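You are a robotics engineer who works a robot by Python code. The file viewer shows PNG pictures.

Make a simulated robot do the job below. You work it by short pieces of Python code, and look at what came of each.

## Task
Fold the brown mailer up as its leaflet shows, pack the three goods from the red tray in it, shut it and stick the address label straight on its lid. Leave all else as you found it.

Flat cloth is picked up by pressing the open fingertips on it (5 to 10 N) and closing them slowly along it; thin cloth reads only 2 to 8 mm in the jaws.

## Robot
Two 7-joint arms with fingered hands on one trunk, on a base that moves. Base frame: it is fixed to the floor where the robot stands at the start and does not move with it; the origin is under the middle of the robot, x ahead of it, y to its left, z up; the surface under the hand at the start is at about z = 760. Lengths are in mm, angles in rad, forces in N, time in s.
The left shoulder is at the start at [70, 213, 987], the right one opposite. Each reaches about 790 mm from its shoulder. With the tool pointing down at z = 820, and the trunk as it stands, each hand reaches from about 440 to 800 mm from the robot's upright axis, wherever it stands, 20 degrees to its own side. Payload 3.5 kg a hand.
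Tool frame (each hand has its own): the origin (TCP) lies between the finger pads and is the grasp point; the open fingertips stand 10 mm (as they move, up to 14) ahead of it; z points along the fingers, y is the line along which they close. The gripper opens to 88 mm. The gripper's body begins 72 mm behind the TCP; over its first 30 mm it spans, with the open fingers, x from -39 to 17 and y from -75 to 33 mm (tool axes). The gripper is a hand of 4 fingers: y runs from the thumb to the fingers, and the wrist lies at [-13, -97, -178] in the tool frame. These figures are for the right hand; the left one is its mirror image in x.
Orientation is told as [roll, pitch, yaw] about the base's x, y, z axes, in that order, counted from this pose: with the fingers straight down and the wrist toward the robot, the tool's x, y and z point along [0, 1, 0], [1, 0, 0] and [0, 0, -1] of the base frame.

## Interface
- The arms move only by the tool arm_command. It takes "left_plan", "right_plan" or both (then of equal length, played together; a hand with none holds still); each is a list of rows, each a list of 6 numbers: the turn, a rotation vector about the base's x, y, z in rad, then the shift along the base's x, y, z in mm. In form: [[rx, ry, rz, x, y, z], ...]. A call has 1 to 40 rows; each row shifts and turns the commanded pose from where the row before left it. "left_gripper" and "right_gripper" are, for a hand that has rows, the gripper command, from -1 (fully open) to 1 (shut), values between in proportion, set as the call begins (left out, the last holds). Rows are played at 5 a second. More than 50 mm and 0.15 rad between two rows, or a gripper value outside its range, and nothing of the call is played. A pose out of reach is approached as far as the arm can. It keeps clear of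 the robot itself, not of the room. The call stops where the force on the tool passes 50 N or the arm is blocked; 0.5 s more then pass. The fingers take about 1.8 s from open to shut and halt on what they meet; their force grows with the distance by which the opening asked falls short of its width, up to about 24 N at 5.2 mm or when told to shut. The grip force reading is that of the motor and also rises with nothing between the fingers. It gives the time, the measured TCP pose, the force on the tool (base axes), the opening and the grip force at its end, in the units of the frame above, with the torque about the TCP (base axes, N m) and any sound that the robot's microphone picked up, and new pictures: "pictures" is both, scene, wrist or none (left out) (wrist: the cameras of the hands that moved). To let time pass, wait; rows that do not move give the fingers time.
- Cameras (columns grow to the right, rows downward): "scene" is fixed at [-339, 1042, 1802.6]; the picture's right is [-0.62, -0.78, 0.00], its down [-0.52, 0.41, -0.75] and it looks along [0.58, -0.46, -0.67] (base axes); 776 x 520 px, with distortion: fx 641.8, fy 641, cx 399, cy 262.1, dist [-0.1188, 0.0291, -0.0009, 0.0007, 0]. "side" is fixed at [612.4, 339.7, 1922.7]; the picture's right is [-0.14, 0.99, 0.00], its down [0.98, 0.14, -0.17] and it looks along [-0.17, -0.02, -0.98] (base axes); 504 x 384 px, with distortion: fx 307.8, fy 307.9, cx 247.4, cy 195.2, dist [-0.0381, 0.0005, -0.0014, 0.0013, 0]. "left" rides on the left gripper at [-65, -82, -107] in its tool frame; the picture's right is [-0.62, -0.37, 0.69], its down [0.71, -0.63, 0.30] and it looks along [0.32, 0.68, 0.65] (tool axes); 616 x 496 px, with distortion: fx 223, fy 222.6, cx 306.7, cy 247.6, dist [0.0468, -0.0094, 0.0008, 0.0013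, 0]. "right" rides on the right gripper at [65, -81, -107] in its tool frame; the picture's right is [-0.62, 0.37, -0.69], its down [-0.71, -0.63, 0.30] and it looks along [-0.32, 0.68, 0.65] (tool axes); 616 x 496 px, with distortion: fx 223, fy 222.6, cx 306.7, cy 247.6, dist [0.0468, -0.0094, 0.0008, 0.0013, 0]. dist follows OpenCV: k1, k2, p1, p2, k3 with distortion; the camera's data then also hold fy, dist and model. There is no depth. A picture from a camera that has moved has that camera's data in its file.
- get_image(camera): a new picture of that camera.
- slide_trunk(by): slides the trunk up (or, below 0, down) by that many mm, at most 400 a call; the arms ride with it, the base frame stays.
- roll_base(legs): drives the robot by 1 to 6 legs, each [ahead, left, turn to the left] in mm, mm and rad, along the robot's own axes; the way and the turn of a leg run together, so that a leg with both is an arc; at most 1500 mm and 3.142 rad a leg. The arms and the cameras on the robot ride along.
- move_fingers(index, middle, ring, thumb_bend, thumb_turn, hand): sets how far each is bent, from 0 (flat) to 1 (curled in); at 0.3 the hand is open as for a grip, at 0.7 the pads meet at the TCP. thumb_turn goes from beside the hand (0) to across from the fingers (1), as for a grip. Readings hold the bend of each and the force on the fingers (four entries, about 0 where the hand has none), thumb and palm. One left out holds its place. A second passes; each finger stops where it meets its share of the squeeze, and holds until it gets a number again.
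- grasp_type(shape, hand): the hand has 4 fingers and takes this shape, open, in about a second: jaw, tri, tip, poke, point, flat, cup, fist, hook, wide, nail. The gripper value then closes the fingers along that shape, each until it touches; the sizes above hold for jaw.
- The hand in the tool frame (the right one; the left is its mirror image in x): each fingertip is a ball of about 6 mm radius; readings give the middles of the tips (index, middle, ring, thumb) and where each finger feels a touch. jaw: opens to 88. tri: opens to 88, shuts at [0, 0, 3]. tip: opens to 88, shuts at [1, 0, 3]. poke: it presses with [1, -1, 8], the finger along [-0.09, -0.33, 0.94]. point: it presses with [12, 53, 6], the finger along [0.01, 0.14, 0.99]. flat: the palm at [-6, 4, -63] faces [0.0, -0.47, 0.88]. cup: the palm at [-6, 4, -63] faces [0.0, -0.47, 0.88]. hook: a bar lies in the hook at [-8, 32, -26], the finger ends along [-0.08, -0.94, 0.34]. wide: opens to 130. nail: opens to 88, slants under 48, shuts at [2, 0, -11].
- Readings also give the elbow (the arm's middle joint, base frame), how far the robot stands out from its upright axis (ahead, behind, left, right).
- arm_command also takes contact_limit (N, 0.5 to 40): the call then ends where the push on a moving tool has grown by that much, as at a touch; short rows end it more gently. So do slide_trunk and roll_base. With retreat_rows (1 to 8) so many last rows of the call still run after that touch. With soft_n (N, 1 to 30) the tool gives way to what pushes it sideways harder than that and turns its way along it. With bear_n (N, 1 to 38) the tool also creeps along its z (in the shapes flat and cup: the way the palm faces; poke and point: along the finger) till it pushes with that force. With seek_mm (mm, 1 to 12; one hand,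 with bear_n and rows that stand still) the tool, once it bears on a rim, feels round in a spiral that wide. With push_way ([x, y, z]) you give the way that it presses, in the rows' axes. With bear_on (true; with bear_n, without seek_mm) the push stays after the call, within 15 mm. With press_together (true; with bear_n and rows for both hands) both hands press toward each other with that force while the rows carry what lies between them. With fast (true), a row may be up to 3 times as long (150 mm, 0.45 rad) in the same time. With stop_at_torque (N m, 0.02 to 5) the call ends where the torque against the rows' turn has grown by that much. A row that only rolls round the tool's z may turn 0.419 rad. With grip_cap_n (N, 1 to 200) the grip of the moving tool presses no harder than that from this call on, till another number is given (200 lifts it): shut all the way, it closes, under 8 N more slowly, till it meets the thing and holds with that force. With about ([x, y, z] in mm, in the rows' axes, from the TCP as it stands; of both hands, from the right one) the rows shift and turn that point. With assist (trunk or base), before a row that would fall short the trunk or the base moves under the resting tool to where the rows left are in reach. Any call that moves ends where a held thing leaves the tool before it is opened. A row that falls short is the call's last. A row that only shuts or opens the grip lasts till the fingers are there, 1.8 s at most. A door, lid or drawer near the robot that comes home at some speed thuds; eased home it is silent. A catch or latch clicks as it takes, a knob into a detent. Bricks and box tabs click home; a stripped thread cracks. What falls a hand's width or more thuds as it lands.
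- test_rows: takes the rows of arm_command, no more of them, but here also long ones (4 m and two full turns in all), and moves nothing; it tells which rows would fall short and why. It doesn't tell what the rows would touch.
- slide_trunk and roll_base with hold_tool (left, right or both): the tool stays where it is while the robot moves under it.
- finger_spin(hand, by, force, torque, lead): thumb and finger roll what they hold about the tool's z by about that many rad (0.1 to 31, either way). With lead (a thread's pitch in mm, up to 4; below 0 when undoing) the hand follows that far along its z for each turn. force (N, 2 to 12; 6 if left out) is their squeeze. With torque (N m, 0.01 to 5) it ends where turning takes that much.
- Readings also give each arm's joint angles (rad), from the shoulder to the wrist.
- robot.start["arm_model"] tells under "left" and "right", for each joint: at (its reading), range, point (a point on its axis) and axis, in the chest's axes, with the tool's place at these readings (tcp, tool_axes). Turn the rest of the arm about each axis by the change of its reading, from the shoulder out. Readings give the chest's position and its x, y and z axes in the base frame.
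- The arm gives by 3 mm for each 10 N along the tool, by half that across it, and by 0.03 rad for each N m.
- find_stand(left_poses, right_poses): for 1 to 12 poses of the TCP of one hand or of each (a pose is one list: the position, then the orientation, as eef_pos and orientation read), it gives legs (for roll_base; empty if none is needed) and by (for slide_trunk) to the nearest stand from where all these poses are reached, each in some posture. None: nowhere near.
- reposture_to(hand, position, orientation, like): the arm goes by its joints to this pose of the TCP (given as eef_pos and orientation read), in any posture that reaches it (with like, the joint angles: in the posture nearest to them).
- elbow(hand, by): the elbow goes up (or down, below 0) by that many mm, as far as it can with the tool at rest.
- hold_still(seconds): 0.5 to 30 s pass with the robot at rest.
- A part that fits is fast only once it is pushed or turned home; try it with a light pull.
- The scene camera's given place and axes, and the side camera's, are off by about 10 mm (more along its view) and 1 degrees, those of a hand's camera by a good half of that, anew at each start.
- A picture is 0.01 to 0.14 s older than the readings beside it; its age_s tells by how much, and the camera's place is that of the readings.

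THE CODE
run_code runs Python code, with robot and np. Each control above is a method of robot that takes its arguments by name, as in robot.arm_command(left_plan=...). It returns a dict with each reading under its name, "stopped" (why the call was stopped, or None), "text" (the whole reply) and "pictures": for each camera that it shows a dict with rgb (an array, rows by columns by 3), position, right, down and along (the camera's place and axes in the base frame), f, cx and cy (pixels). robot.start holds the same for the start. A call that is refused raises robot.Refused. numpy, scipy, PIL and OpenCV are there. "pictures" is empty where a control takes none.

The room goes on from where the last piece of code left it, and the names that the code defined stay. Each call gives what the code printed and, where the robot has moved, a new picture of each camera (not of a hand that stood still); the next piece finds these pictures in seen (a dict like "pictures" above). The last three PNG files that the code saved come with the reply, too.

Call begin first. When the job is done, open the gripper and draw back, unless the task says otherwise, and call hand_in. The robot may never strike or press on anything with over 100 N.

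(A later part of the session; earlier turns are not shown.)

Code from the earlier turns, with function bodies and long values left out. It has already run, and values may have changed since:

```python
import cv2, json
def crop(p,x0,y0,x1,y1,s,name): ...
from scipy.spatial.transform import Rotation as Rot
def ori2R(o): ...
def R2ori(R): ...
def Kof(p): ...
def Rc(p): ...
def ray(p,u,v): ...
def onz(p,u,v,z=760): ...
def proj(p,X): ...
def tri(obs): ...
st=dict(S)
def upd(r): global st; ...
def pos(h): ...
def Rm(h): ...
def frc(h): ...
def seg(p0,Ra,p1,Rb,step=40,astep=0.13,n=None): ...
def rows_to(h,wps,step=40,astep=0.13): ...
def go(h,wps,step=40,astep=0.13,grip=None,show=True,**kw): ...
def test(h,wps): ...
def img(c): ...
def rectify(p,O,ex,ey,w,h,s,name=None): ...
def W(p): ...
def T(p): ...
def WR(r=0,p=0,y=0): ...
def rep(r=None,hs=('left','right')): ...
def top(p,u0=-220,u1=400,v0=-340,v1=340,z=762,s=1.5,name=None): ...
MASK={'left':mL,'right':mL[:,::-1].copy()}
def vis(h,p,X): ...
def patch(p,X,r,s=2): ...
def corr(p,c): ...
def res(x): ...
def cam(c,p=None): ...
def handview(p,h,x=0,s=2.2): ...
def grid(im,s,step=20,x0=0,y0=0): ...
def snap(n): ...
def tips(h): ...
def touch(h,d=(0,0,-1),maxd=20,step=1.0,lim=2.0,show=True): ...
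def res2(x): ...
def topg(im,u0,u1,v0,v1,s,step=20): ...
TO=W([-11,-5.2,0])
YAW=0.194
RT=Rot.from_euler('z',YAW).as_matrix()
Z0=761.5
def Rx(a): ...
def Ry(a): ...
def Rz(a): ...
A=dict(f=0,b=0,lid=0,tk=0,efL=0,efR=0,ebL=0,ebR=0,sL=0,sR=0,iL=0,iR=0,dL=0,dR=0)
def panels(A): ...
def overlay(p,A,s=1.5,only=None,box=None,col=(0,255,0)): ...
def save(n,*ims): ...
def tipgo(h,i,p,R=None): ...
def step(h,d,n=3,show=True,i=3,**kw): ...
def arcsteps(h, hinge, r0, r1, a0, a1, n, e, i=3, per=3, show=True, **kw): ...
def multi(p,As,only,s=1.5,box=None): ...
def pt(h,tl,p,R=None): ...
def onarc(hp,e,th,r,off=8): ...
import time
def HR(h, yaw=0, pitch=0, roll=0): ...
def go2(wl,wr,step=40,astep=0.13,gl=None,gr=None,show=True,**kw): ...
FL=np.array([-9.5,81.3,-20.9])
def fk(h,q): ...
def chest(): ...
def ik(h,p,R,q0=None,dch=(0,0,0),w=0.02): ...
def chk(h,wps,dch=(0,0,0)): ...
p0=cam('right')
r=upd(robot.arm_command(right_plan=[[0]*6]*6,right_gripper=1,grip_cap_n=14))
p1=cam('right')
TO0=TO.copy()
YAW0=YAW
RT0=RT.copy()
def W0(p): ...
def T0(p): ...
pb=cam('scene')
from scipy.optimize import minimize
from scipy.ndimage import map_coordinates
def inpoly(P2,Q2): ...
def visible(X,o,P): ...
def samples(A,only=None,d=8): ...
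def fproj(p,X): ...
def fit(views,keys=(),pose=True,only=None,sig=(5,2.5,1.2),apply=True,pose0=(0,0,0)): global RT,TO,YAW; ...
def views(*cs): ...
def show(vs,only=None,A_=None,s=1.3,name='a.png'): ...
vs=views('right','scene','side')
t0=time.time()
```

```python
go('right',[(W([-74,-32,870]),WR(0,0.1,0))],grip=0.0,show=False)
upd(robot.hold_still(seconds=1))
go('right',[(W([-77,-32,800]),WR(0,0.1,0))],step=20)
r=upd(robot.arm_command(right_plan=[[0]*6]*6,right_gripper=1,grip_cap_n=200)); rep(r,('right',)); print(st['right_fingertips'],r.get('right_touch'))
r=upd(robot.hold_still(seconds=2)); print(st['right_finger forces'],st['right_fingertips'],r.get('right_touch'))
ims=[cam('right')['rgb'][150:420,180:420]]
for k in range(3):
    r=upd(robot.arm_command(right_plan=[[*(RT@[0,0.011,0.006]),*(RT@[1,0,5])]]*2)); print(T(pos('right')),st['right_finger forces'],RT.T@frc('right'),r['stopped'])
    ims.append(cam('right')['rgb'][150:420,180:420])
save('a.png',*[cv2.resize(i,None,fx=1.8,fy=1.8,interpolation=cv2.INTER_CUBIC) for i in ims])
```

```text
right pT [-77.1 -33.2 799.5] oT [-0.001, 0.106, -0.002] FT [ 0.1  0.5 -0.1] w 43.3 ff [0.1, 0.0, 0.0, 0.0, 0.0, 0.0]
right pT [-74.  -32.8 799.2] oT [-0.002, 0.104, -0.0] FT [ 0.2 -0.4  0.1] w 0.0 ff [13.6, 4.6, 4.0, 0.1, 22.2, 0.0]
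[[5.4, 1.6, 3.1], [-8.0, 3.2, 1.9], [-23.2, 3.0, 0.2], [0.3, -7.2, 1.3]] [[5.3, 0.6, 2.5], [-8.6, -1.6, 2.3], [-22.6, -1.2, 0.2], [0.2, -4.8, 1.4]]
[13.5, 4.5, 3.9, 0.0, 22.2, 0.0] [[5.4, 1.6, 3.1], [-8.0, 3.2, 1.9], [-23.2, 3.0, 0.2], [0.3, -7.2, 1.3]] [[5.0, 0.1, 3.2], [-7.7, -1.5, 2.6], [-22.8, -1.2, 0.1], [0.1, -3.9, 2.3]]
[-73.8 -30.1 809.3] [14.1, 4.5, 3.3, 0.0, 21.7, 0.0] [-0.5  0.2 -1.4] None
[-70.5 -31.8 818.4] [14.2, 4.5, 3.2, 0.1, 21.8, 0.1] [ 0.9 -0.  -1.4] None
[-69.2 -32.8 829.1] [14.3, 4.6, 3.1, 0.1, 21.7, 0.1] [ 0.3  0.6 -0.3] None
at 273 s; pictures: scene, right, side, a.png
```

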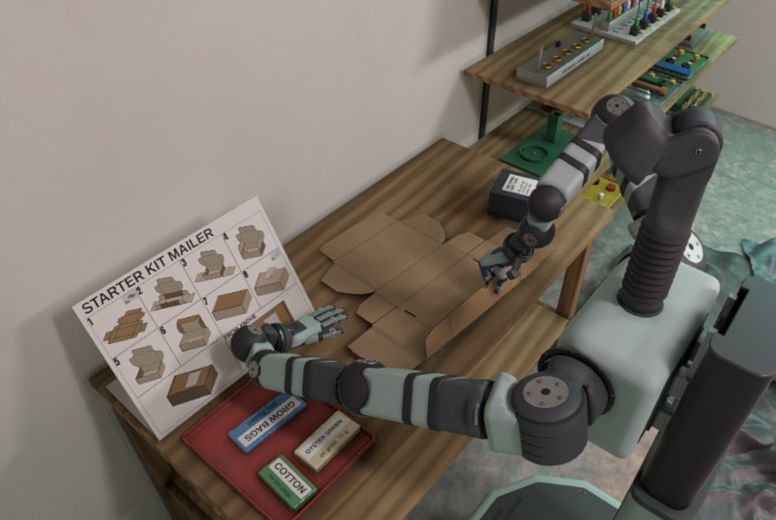

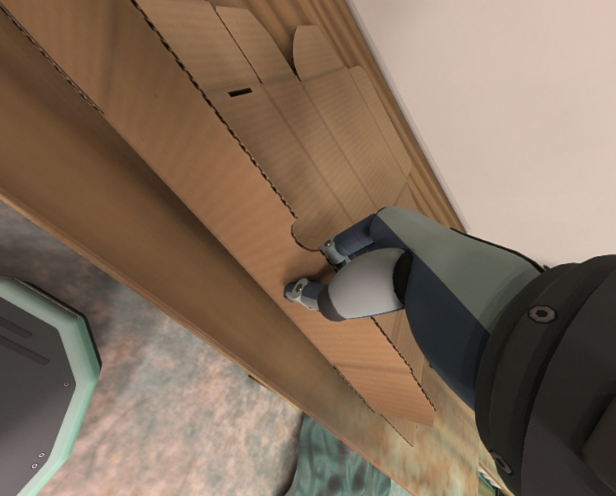

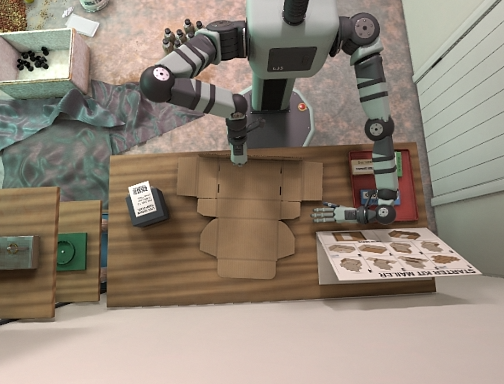

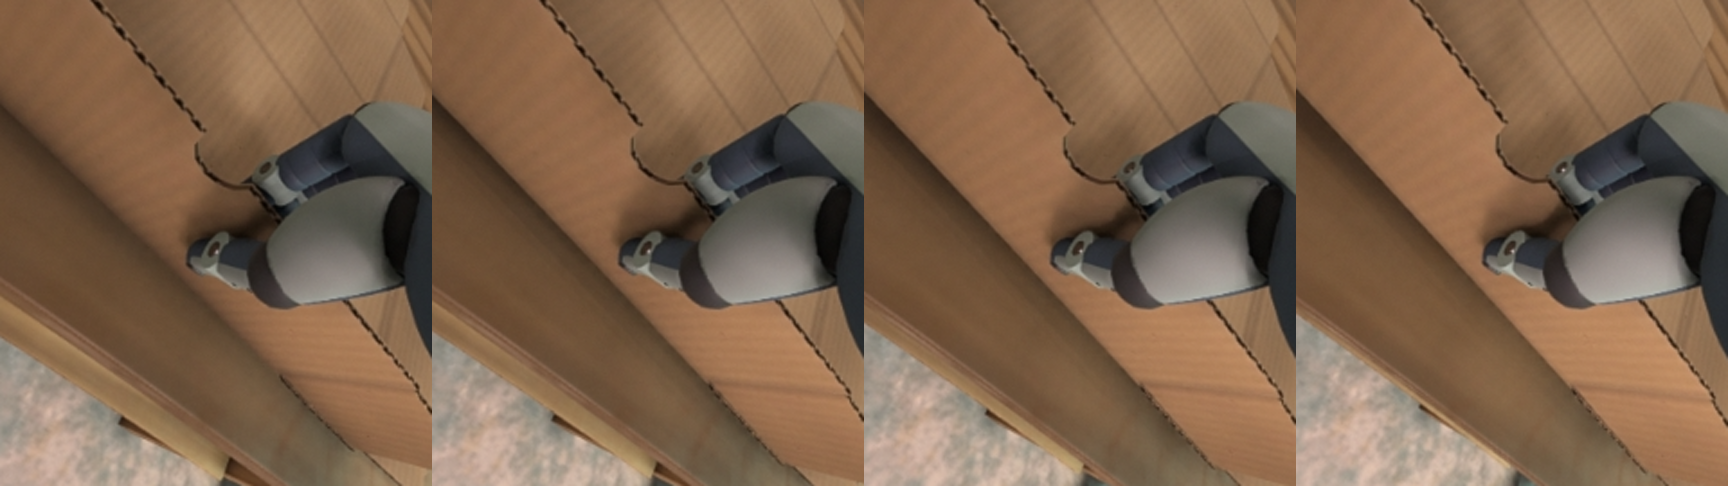

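```python
for k in range(3):
    r=upd(robot.arm_command(right_plan=[[*(RT@[0,0.011,0.006]),*(RT@[0.8,0,5])]]*5)); print(T(pos('right')),st['right_finger forces'],RT.T@frc('right'),r['stopped'])
pa=cam('left');pb=cam('scene');pc=cam('side')
crop(pb,270,170,570,420,3,'a.png');crop(pa,200,0,560,300,2.5,'b.png')
print('left tips',tips('left'))
```

```text
[-65.7 -32.5 854. ] [15.4, 3.6, 2.0, 0.0, 21.1, 0.0] [-0.4  0.6 -0.3] None
[-61.4 -33.4 879.9] [16.4, 3.3, 1.7, 0.0, 21.2, 0.0] [ 0.6  0.  -0.4] None
[-58.7 -30.9 905.2] [16.2, 4.0, 1.9, 0.0, 22.2, 0.0] [ 0.1  0.3 -0.7] None
left tips [[124.8 230.3 808.3]
 [144.  221.8 806.2]
 [162.4 228.8 809.1]
 [100.3 267.6 813.7]]
at 277 s; pictures: scene, right, side, a.png, b.png
```

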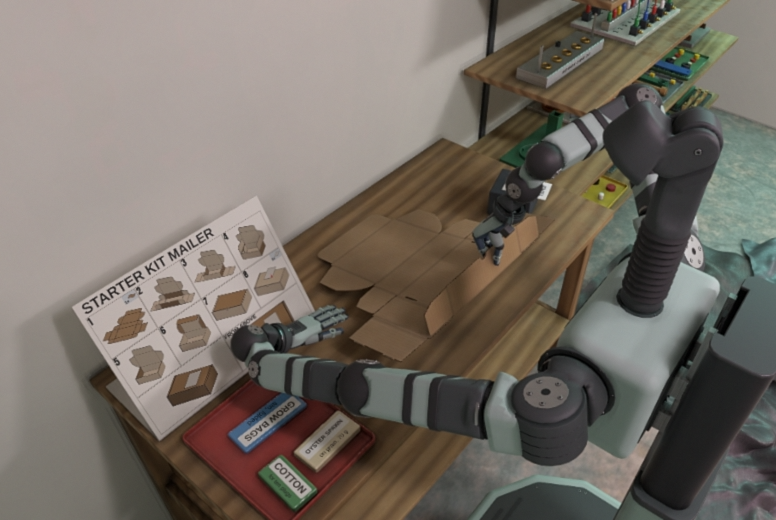

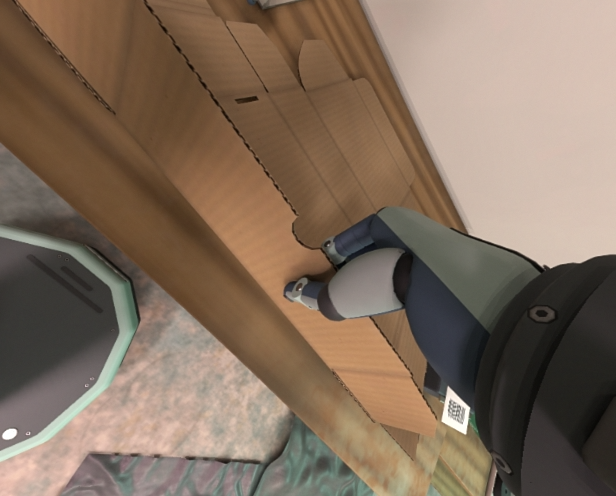

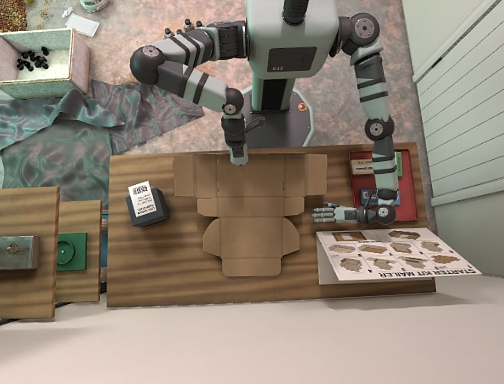

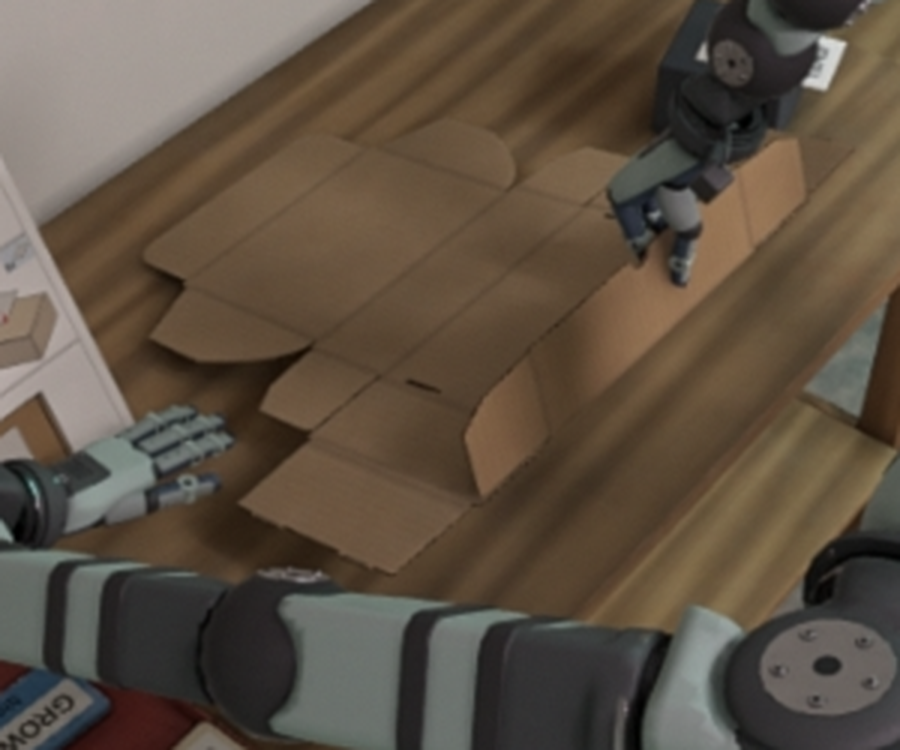

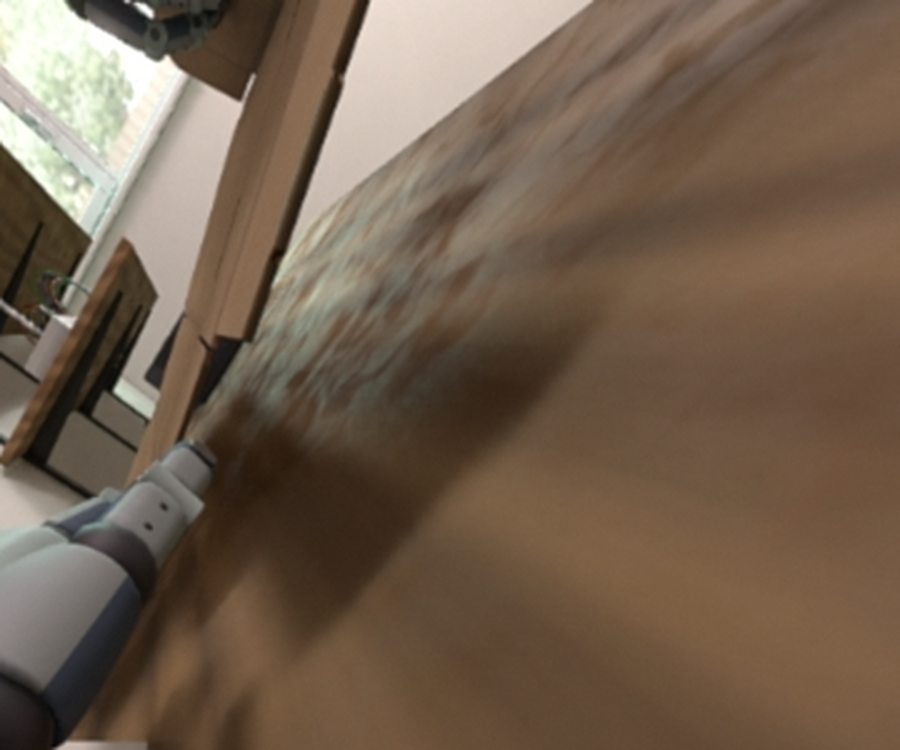

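```python
def sc3(x,y): return (270+x/3-.5,170+y/3-.5)
def lf(x,y): return (200+x/2.5-.5,y/2.5-.5)
print('side rear corner',[T(a) if i==0 else a for i,a in enumerate(tri([(pb,*sc3(240,504)),(pa,*lf(252,340))]))])
crop(pc,250,140,420,290,6,'a.png')
print(tips('left'),T(pa['position']))
```

```text
side rear corner [array([ 67.3, 271.4, 819.2]), [0.12701405609645425, 0.12701405609652]]
[[124.8 230.3 808.3]
 [144.  221.8 806.2]
 [162.4 228.8 809.1]
 [100.3 267.6 813.7]] [ 69.6 408.7 834.4]
at 277 s; pictures: a.png
```

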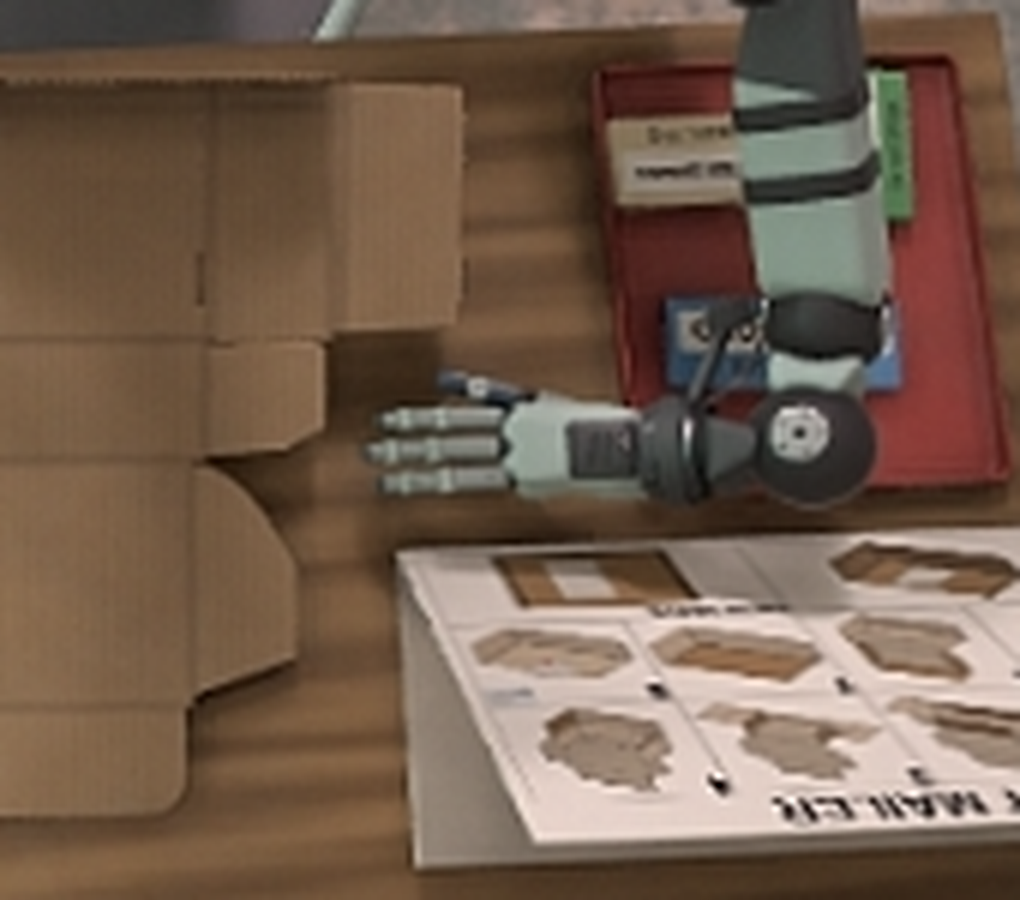

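```python
r=upd(robot.arm_command(right_plan=[[*(RT@[0,0.011,0]),*(RT@[1,0,5])]]*5)); print(T(pos('right')),st['right_finger forces'])
Rl=HR('left',-1.45,-0.33)
wp=[pt('left',FL,[135,215,790],Rl),pt('left',FL,[150,195,773],Rl)]
go('left',wp,step=12,contact_limit=5)
wp=[pt('left',FL,[160,150,772],Rl),pt('left',FL,[162,88,772],Rl)]
go('left',wp,step=8,contact_limit=4)
print(tips('left'),st['left_joint angles'],st['right_finger forces'])
pb=cam('scene');pc=cam('side')
crop(pb,270,170,570,420,2.6,'a.png');crop(pc,200,140,420,290,4,'b.png')
```

```text
[-52.2 -31.9 929.8] [16.7, 3.9, 2.1, 0.0, 22.6, 0.0]
left pT [150.5 264.  728.6] oT [0.003, -0.327, -1.449] FT [ 0.  -0.6 -0.7] w 0.1 ff [0.0, 0.0, 0.0, 0.0, 0.1, 0.0]
left pT [163.  160.8 724.4] oT [0.001, -0.327, -1.449] FT [0.2 0.3 0.3] w 0.1 ff [0.0, 0.0, 0.1, 0.0, 0.0, 0.1]
[[161.7  90.  770.2]
 [181.8  83.9 768. ]
 [199.3  93.  771.1]
 [132.9 123.8 776.5]] [1.295, 0.035, 0.988, 0.29, -0.045, -1.096, -1.744] [17.6, 3.6, 1.8, 0.0, 23.1, 0.1]
at 286 s; pictures: scene, right, left, side, a.png, b.png
```

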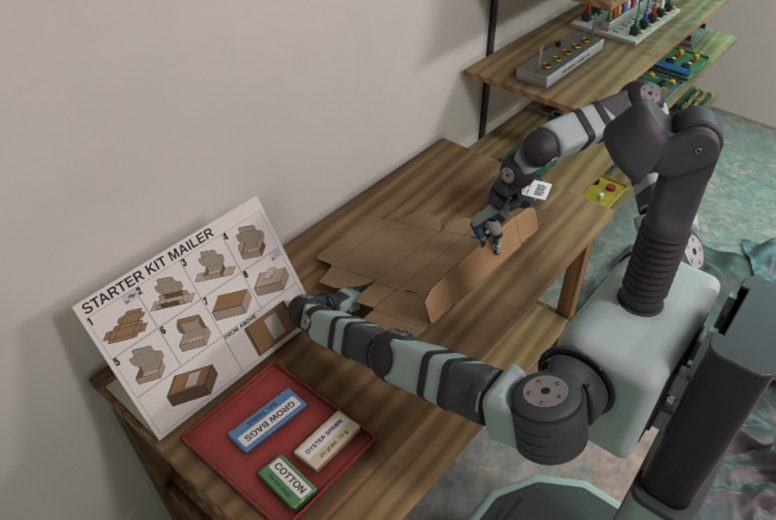

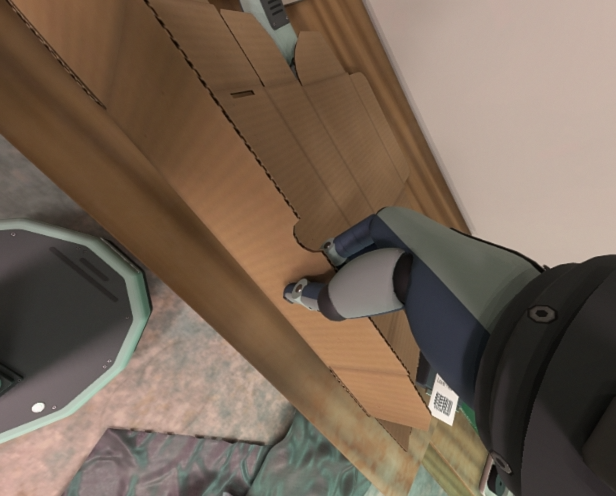

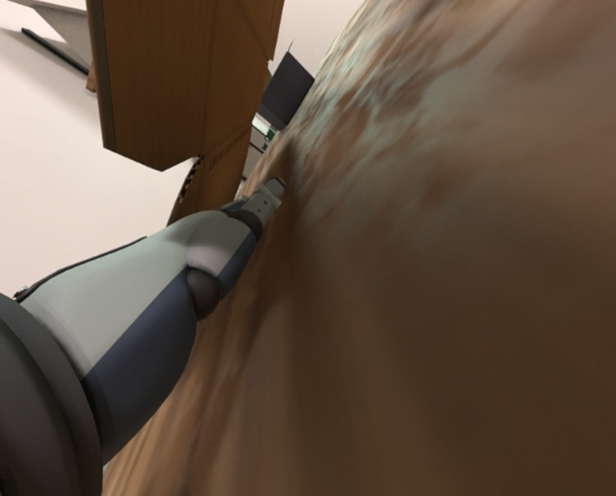

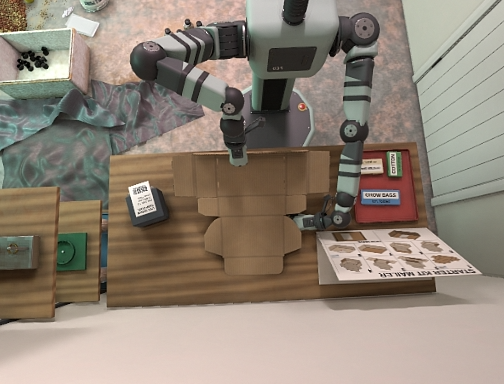

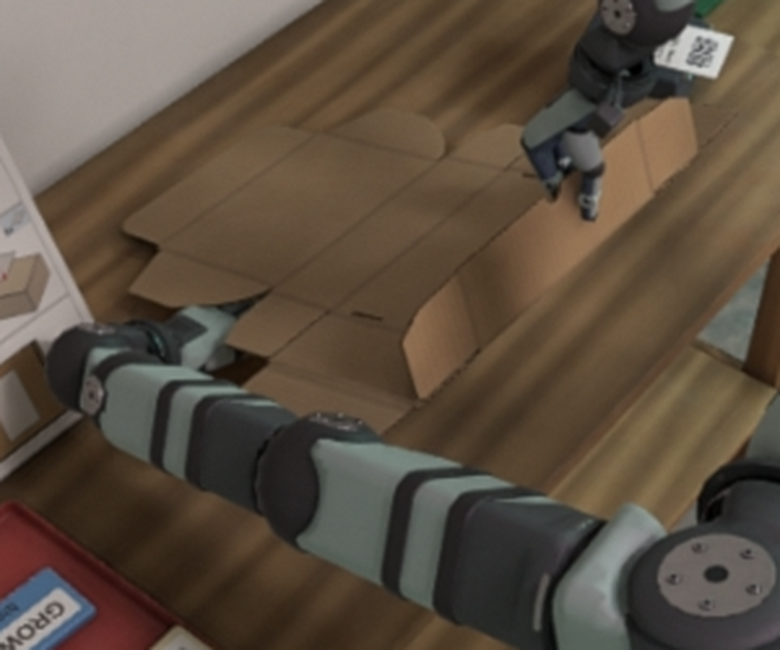

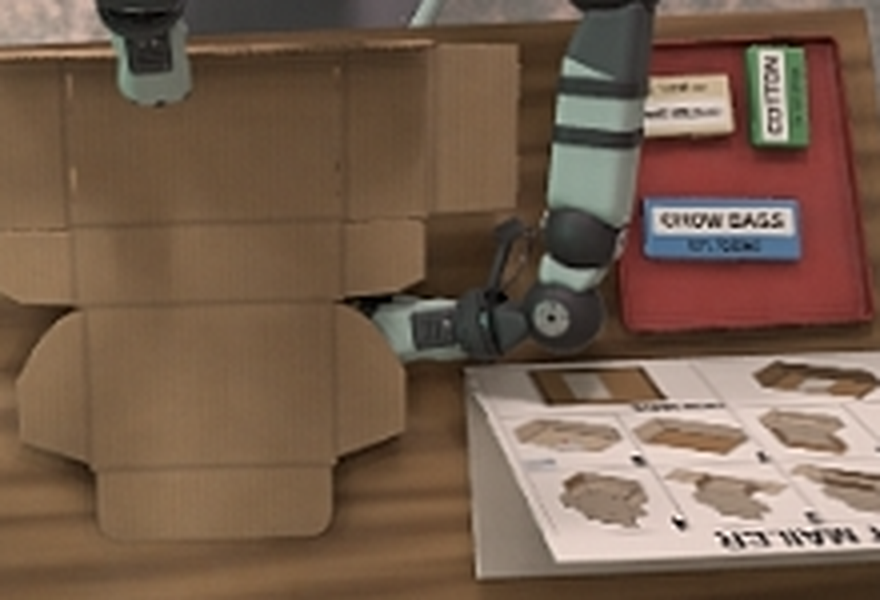

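```python
yw=R2ori(RT.T@Rm('right'))[2]; print(yw)
go('right',[(W([-66,-32,860]),WR(0,0.22,yw)),(W([-73,-32,812]),WR(0,0.1,yw))],step=8,astep=0.03,contact_limit=5)
touch('right',maxd=14,step=1.5,lim=2)
r=upd(robot.arm_command(right_plan=[[0]*6]*5,right_gripper=0.1))
go('right',[(pos('right')+RT@[5,0,95],None)],step=20)
vs=views('right','side','scene')
fit(vs,[],only=['f','efR','efL'],pose0=(0,0,0.04*150),apply=False)
show(vs,s=1.1)
```

```text
0.12363603579500523
right pT [-74.1 -31.  812.8] oT [-0.003, 0.105, 0.124] FT [-0.4 -0.1 -0.3] w 0.0 ff [16.7, 2.2, 2.7, 0.0, 21.9, 0.1]
STOPPED: stopped in row 10 (right hand): the force on the tool changed by as much as was asked; the commanded pose now lies on the row's line, as far along as the tool got
right pT [-73.3 -31.8 801.9] oT [-0.005, 0.105, 0.124] FT [ 0.3 -0.1  0.8] w 0.0 ff [16.5, 2.6, 3.6, 0.1, 22.1, 0.0]
right pT [-69.1 -31.3 857.7] oT [0.001, 0.107, 0.125] FT [ 0.5 -0.3 -0.7] w 39.3 ff [0.0, 0.0, 0.0, 0.0, 0.0, 0.0]
  >> right hand out of reach, approached as far as the arm can: row 4 (row 4: joint 4 at its end (1 is at the shoulder); short by 20.0 mm and 0.0 rad)
fit du,dv 3.8 12.1 dyaw 0.045 {} score 0.32
at 299 s; pictures: scene, right, side, a.png
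```

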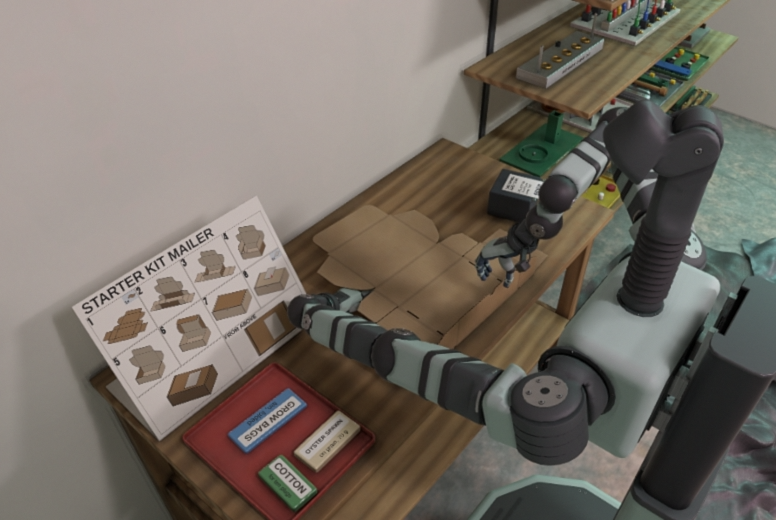

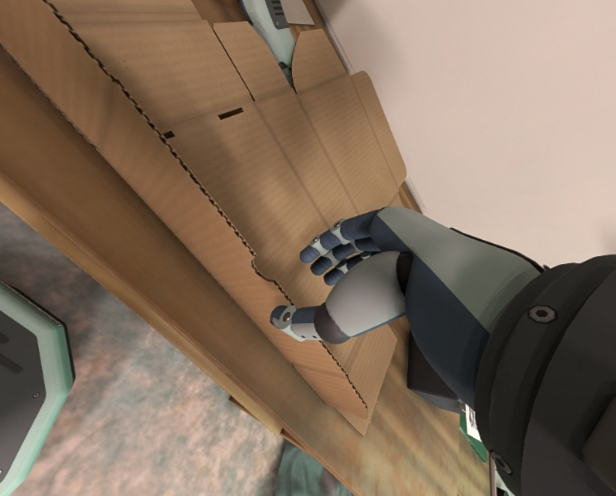

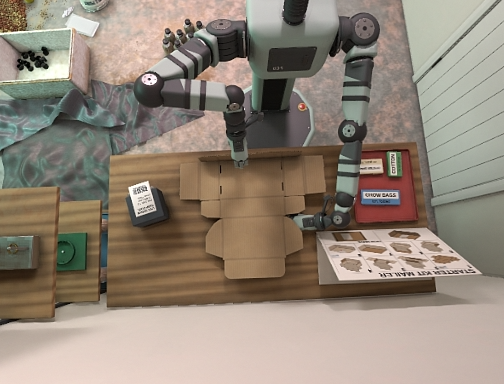

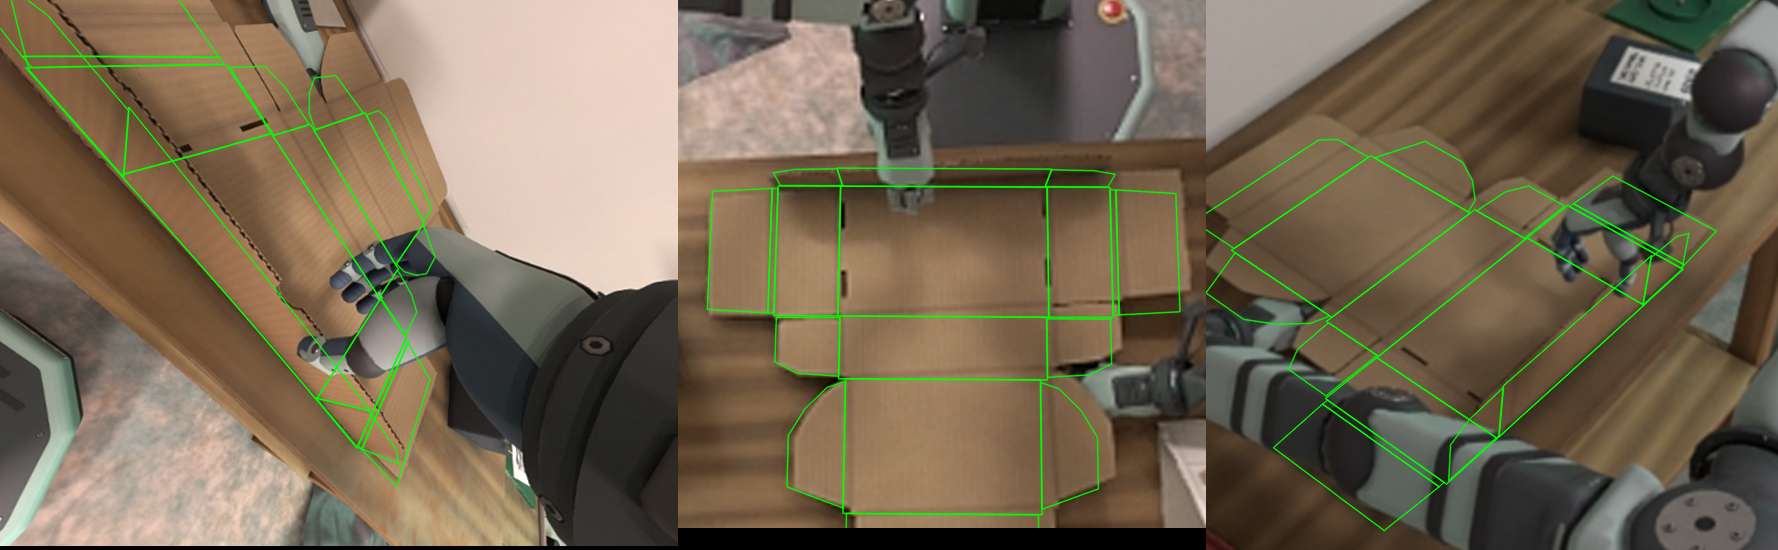

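```python
go('right',[(W([-40,-32,875]),WR(0,0.2,0.3)),(W([15,-35,870]),WR(0,0,1.25))],grip=1)
upd(robot.hold_still(seconds=1))
go('right',[(W([15,-35,795]),None)],step=20,show=False)
go('right',[(W([15,-35,774]),None)],step=4,contact_limit=10)
r=upd(robot.arm_command(right_plan=[[0]*6]*8,bear_n=20,bear_on=True)); rep(r)
vs=views('right','side','scene')
A['b']=12
fit(vs,['b'],only=['base','sL','sR','iL','iR','b','f'],pose0=(0,5,0.04*150))
show(vs,s=1.1); print(tips('left'))
```

```text
right pT [ 18.2 -36.3 870.4] oT [-0.002, -0.004, 1.253] FT [-0.5 -0.2 -0.7] w 0.0 ff [0.1, 0.0, 0.0, 0.0, 0.0, 0.1]
right pT [ 16.8 -34.6 778. ] oT [-0.002, -0.004, 1.251] FT [-1.1  0.1  4.8] w 0.0 ff [0.1, 0.1, 0.1, 0.0, 0.0, 0.0]
left pT [162.5 159.8 724.5] oT [-0.0, -0.327, -1.448] FT [ 0.7  0.5 -4. ] w 0.1 ff [0.7, 0.1, 0.0, 0.0, 2.5, 0.7]
right pT [ 18.1 -32.7 770.9] oT [-0.005, -0.013, 1.252] FT [-1.3 -1.4 19.9] w 0.0 ff [0.0, 0.0, 0.1, 0.0, 0.0, 0.0]
fit du,dv -1.7 -0.5 dyaw 0.033 {'b': 28.1} score 0.35
box in table frame [-89.8  -1.3] -0.018
[[166.1  83.4 769.3]
 [185.7  77.5 768. ]
 [203.4  86.  771.2]
 [137.2 119.2 775.9]]
at 307 s; pictures: scene, right, side, a.png
```

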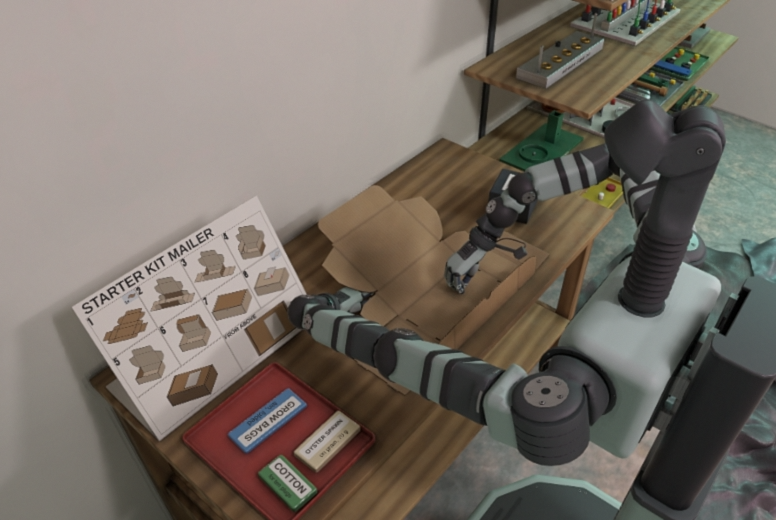

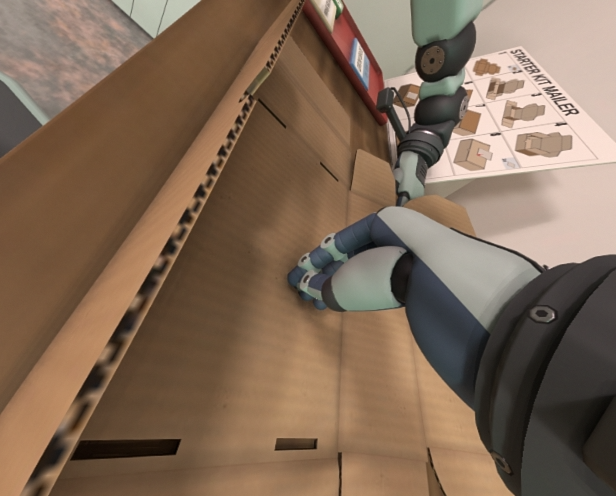

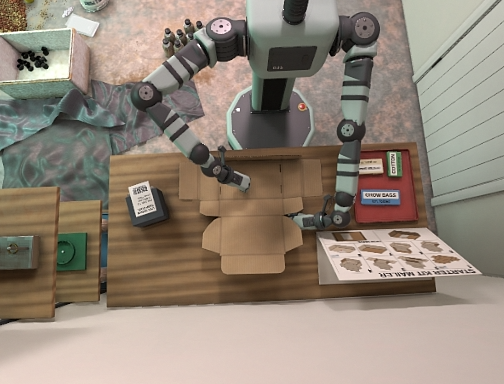

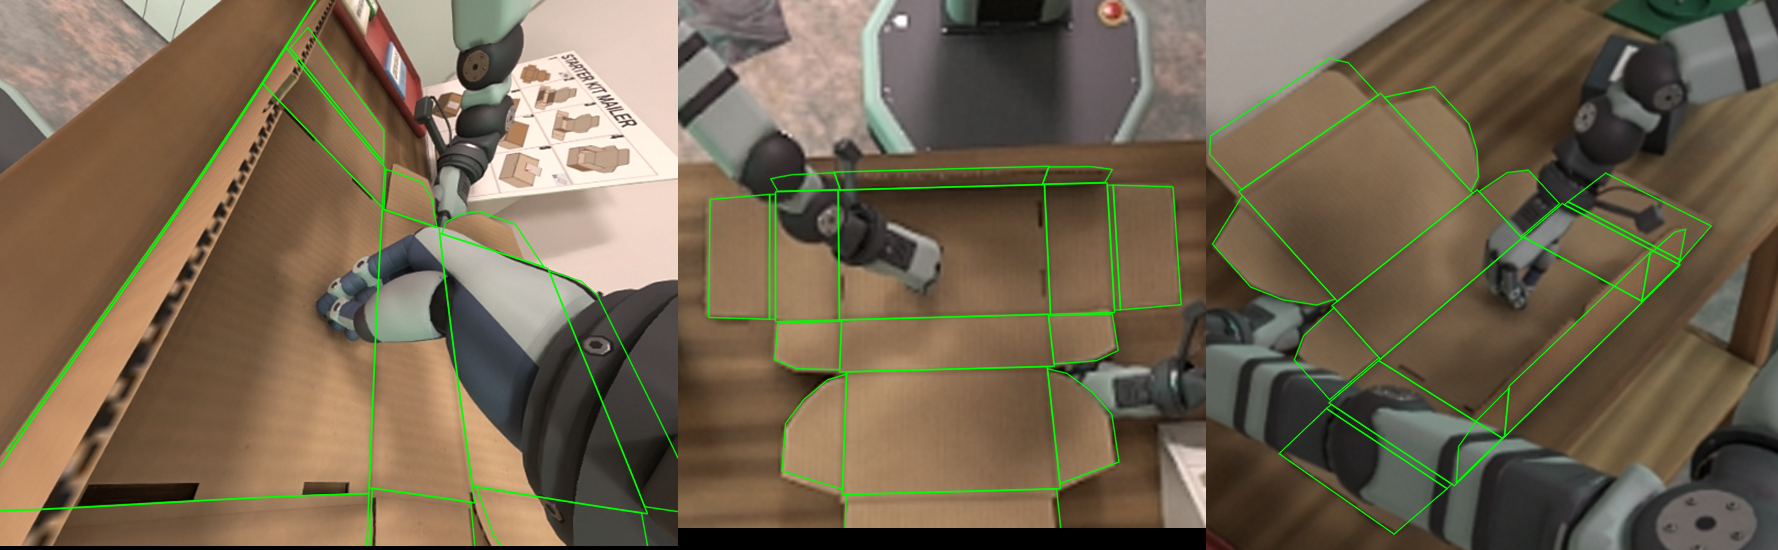

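```python
CAMT={'left':np.array([-65,-82,-107.]),'right':np.array([65,-81,-107.])}
def wallpose(th,r=88,v=86,yaw=-1.57,pitch=-0.35,off=8):
    Rw=Ry(-th); p=np.array([78,0,Z0])+Rw@[r,v,-off]; R=RT@Rw@RT.T@HR('left',yaw,pitch); return pt('left',FL,p,R)
path=[wallpose(t,yaw=y) for t,y in ((24,-1.58),(35,-1.66),(50,-1.75),(65,-1.82),(78,-1.86),(88,-1.88))]
print('now cam',T(pos('left')+Rm('left')@CAMT['left']))
for p,R in path: print('cam',T(p+R@CAMT['left']),'wrist',T(p+R@[13,-97,-178]),'flange',T(p+R@[13,-48,-107]))
chk('left',path); test('left',path)
```

```text
now cam [ 94.5 260.6 799.5]
cam [102.4 269.4 790.8] wrist [148.9 307.1 878.9] flange [168.6 236.8 833.1]
cam [108.5 273.1 803.4] wrist [139.6 304.5 900.4] flange [163.1 234.4 855.9]
cam [107.5 275.9 822.9] wrist [114.1 299.8 926.5] flange [144.2 230.6 884.8]
cam [ 96.2 277.  840.5] wrist [ 76.4 295.  943.6] flange [114.3 226.8 906.8]
cam [ 79.6 277.2 850.1] wrist [ 37.2 291.7 946.7] flange [ 81.8 224.3 916.7]
cam [ 64.3 277.1 852.8] wrist [  5.8 290.  940.9] flange [ 54.9 223.  917.8]
left [190.2 155.1 750.7] err 0 0.00 [1.42, 0.19, 0.79, 0.67, -0.4, -0.74, -1.85] elbow [-100.6  386.4 1006.5]
left [194.7 154.1 775.5] err 0 0.00 [1.54, 0.19, 0.6, 0.81, -0.57, -0.59, -1.89] elbow [ -96.4  392.6 1037.3]
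left [191.  152.4 809.8] err 0 0.00 [1.73, 0.19, 0.4, 1.08, -0.68, -0.33, -2.07] elbow [ -96.   396.2 1089.9]
left [176.6 150.7 841.6] err 0 0.00 [1.9, 0.16, 0.26, 1.35, -0.76, -0.06, -2.32] elbow [-102.4  391.4 1136.3]
left [156.6 149.6 864.2] err 0 0.00 [1.99, 0.13, 0.18, 1.56, -0.85, 0.17, -2.58] elbow [-108.5  384.8 1161.6]
left [137.6 149.  877.6] err 0 0.00 [2.01, 0.11, 0.13, 1.69, -0.96, 0.34, -2.83] elbow [-110.2  381.4 1167.8]
every row is in reach
left fingertips at the last pose, as now bent (base frame): [[430.0, 410.0, 850.0], [434.0, 396.0, 865.0], [432.0, 397.0, 886.0], [416.0, 452.0, 838.0]]
at 307 s; pictures: scene, side
```

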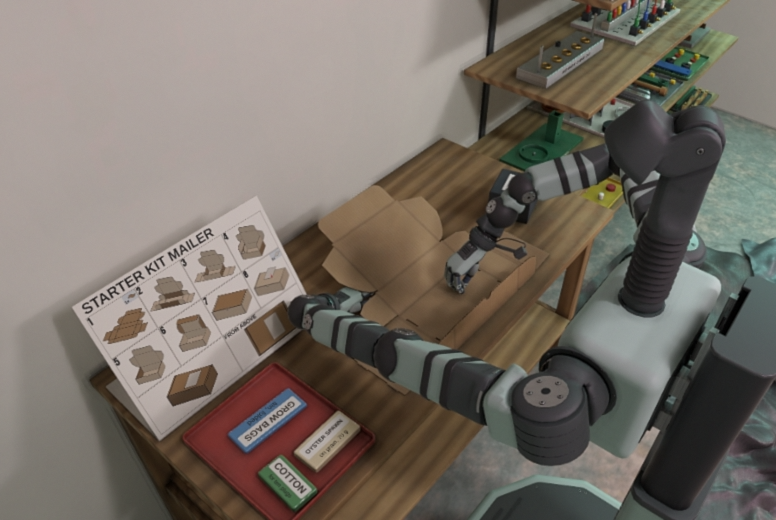

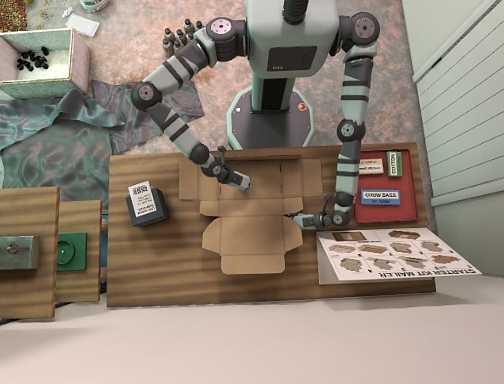

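```python
path=[wallpose(t,yaw=y,pitch=p) for t,y,p in ((24,-1.58,-0.35),(35,-1.64,-0.40),(50,-1.68,-0.47),(65,-1.68,-0.53),(78,-1.68,-0.56),(88,-1.68,-0.58))]
for (p,R),t in zip(path,(24,35,50,65,78,88)):
    r=go('left',[(p,R)],step=6,astep=0.05,contact_limit=10,show=False)
    print(t,'cam',T(p+R@CAMT['left']),'tip',tips('left')[0],'F',RT.T@frc('left'),st['left_finger forces'],'FR',RT.T@frc('right'),r['stopped'])
    if r['stopped']: break
A['b']=t
vs=views('right','side','scene'); fit(vs,['b','lid'],pose=False); show(vs,s=1.1)
```

```text
24 cam [102.4 269.4 790.8] tip [161.9  87.9 787.3] F [ 0.1  0.5 -4. ] [0.1, 0.0, 0.0, 0.1, 1.2, 3.2] FR [-1.5 -0.2 18.9] None
35 cam [110.7 273.3 793.8] tip [158.3  87.5 802.5] F [ 1.   0.7 -3.4] [0.0, 0.1, 0.5, 0.1, 0.5, 2.2] FR [-1.1  0.5 18.6] None
50 cam [116.  275.5 798.7] tip [145.5  86.4 819.9] F [ 1.2  0.1 -1.3] [0.1, 0.1, 1.6, 0.1, 0.0, 1.3] FR [-1.8 -0.6 18.7] None
65 cam [115.1 275.4 802.6] tip [127.9  88.7 836. ] F [ 3.5 -0.5 -1. ] [0.0, 0.1, 1.2, 0.0, 0.0, 1.1] FR [-2.2 -1.  18.6] None
78 cam [110.3 275.  808.7] tip [106.9  84.2 845.1] F [1.7 0.5 1.3] [0.0, 0.0, 1.5, 0.0, 0.0, 0.6] FR [-1.  -0.4 18.3] None
88 cam [105.3 274.7 813.4] tip [ 94.5  87.1 850.1] F [ 1.6  0.5 -1.1] [0.0, 0.9, 0.1, 0.0, 0.0, 0.8] FR [-2.  -0.3 19.5] None
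fit du,dv 0.0 0.0 dyaw 0.000 {'b': 88.3, 'lid': 3.9} score 0.32
box in table frame [-89.8  -1.3] -0.018
at 317 s; pictures: scene, left, side, a.png
```

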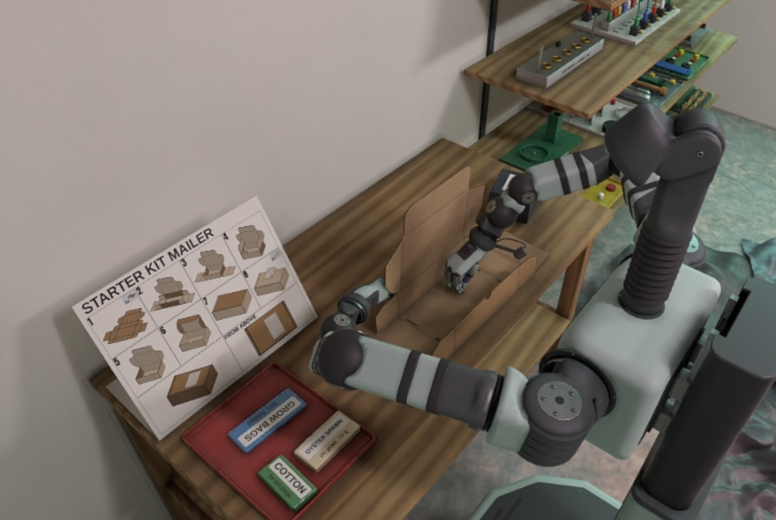

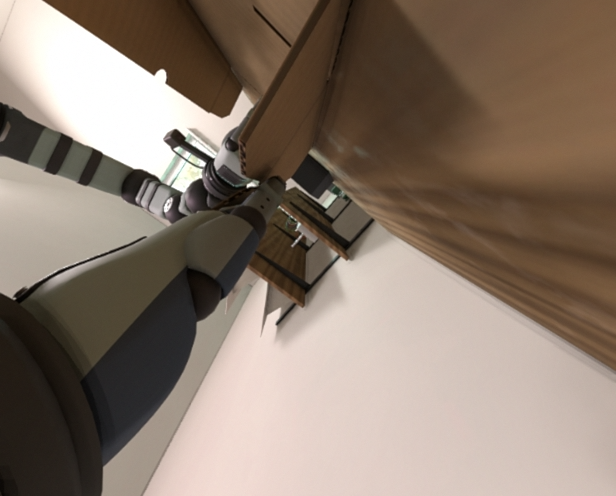

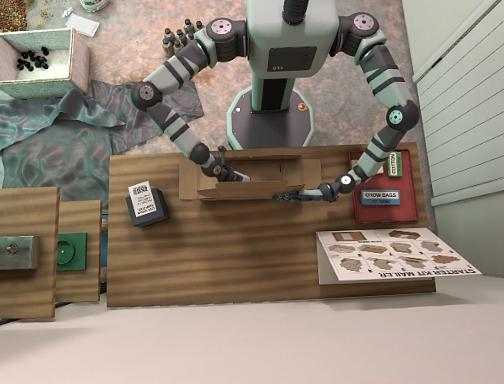

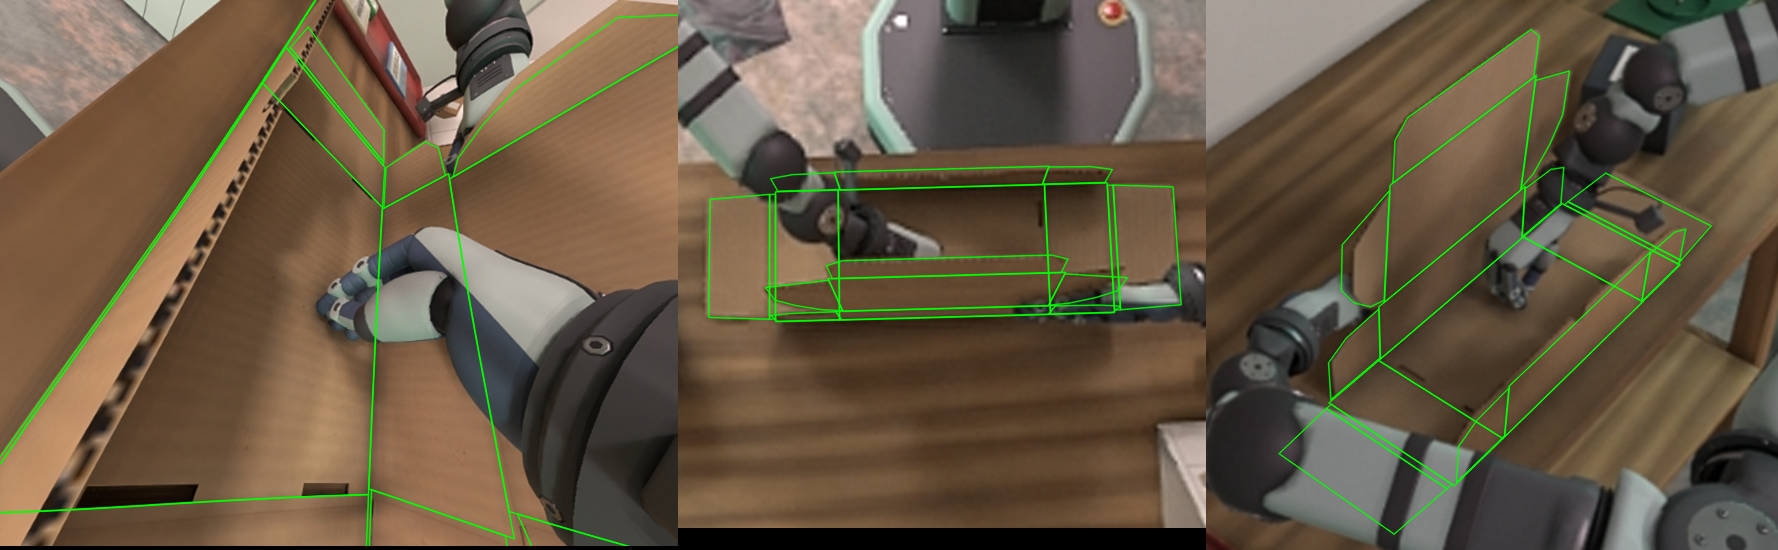

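```python
go('left',[wallpose(t,yaw=-1.68,pitch=p) for t,p in ((75,-0.56),(60,-0.53),(44,-0.47))],step=10,astep=0.07)
upd(robot.hold_still(seconds=1)); A['b']=50;A['lid']=0
vs=views('right','side','scene'); fit(vs,['b','lid'],pose=False)
go('right',[(pos('right')+[0,0,100],None),(W([-45,40,880]),WR(0,0.15,0.3)),(W([-70,45,865]),WR(0,0.1,0.06))],grip=None)
upd(robot.arm_command(right_plan=[[0]*6]*4,right_gripper=0.0)); upd(robot.hold_still(seconds=0.5))
vs=views('right','side','scene'); fit(vs,['b','f']); show(vs,s=1.1)
```

```text
left pT [198.9 147.5 786.1] oT [0.8, -0.263, -1.989] FT [-0.1 -0.7  0.5] w 0.1 ff [0.1, 0.0, 0.0, 0.1, 0.0, 0.1]
fit du,dv 0.0 0.0 dyaw 0.000 {'b': 53.9, 'lid': -3.5} score 0.37
box in table frame [-89.8  -1.3] -0.018
right pT [-73.4  42.  854.6] oT [0.003, 0.11, 0.067] FT [ 0.4 -0.2 -0.3] w 0.0 ff [0.0, 0.0, 0.0, 0.1, 0.0, 0.0]
fit du,dv 0.4 -0.6 dyaw 0.001 {'b': 54.0, 'f': 93.9} score 0.40
box in table frame [-89.4  -1.9] -0.017
at 327 s; pictures: scene, right, left, side, a.png
```

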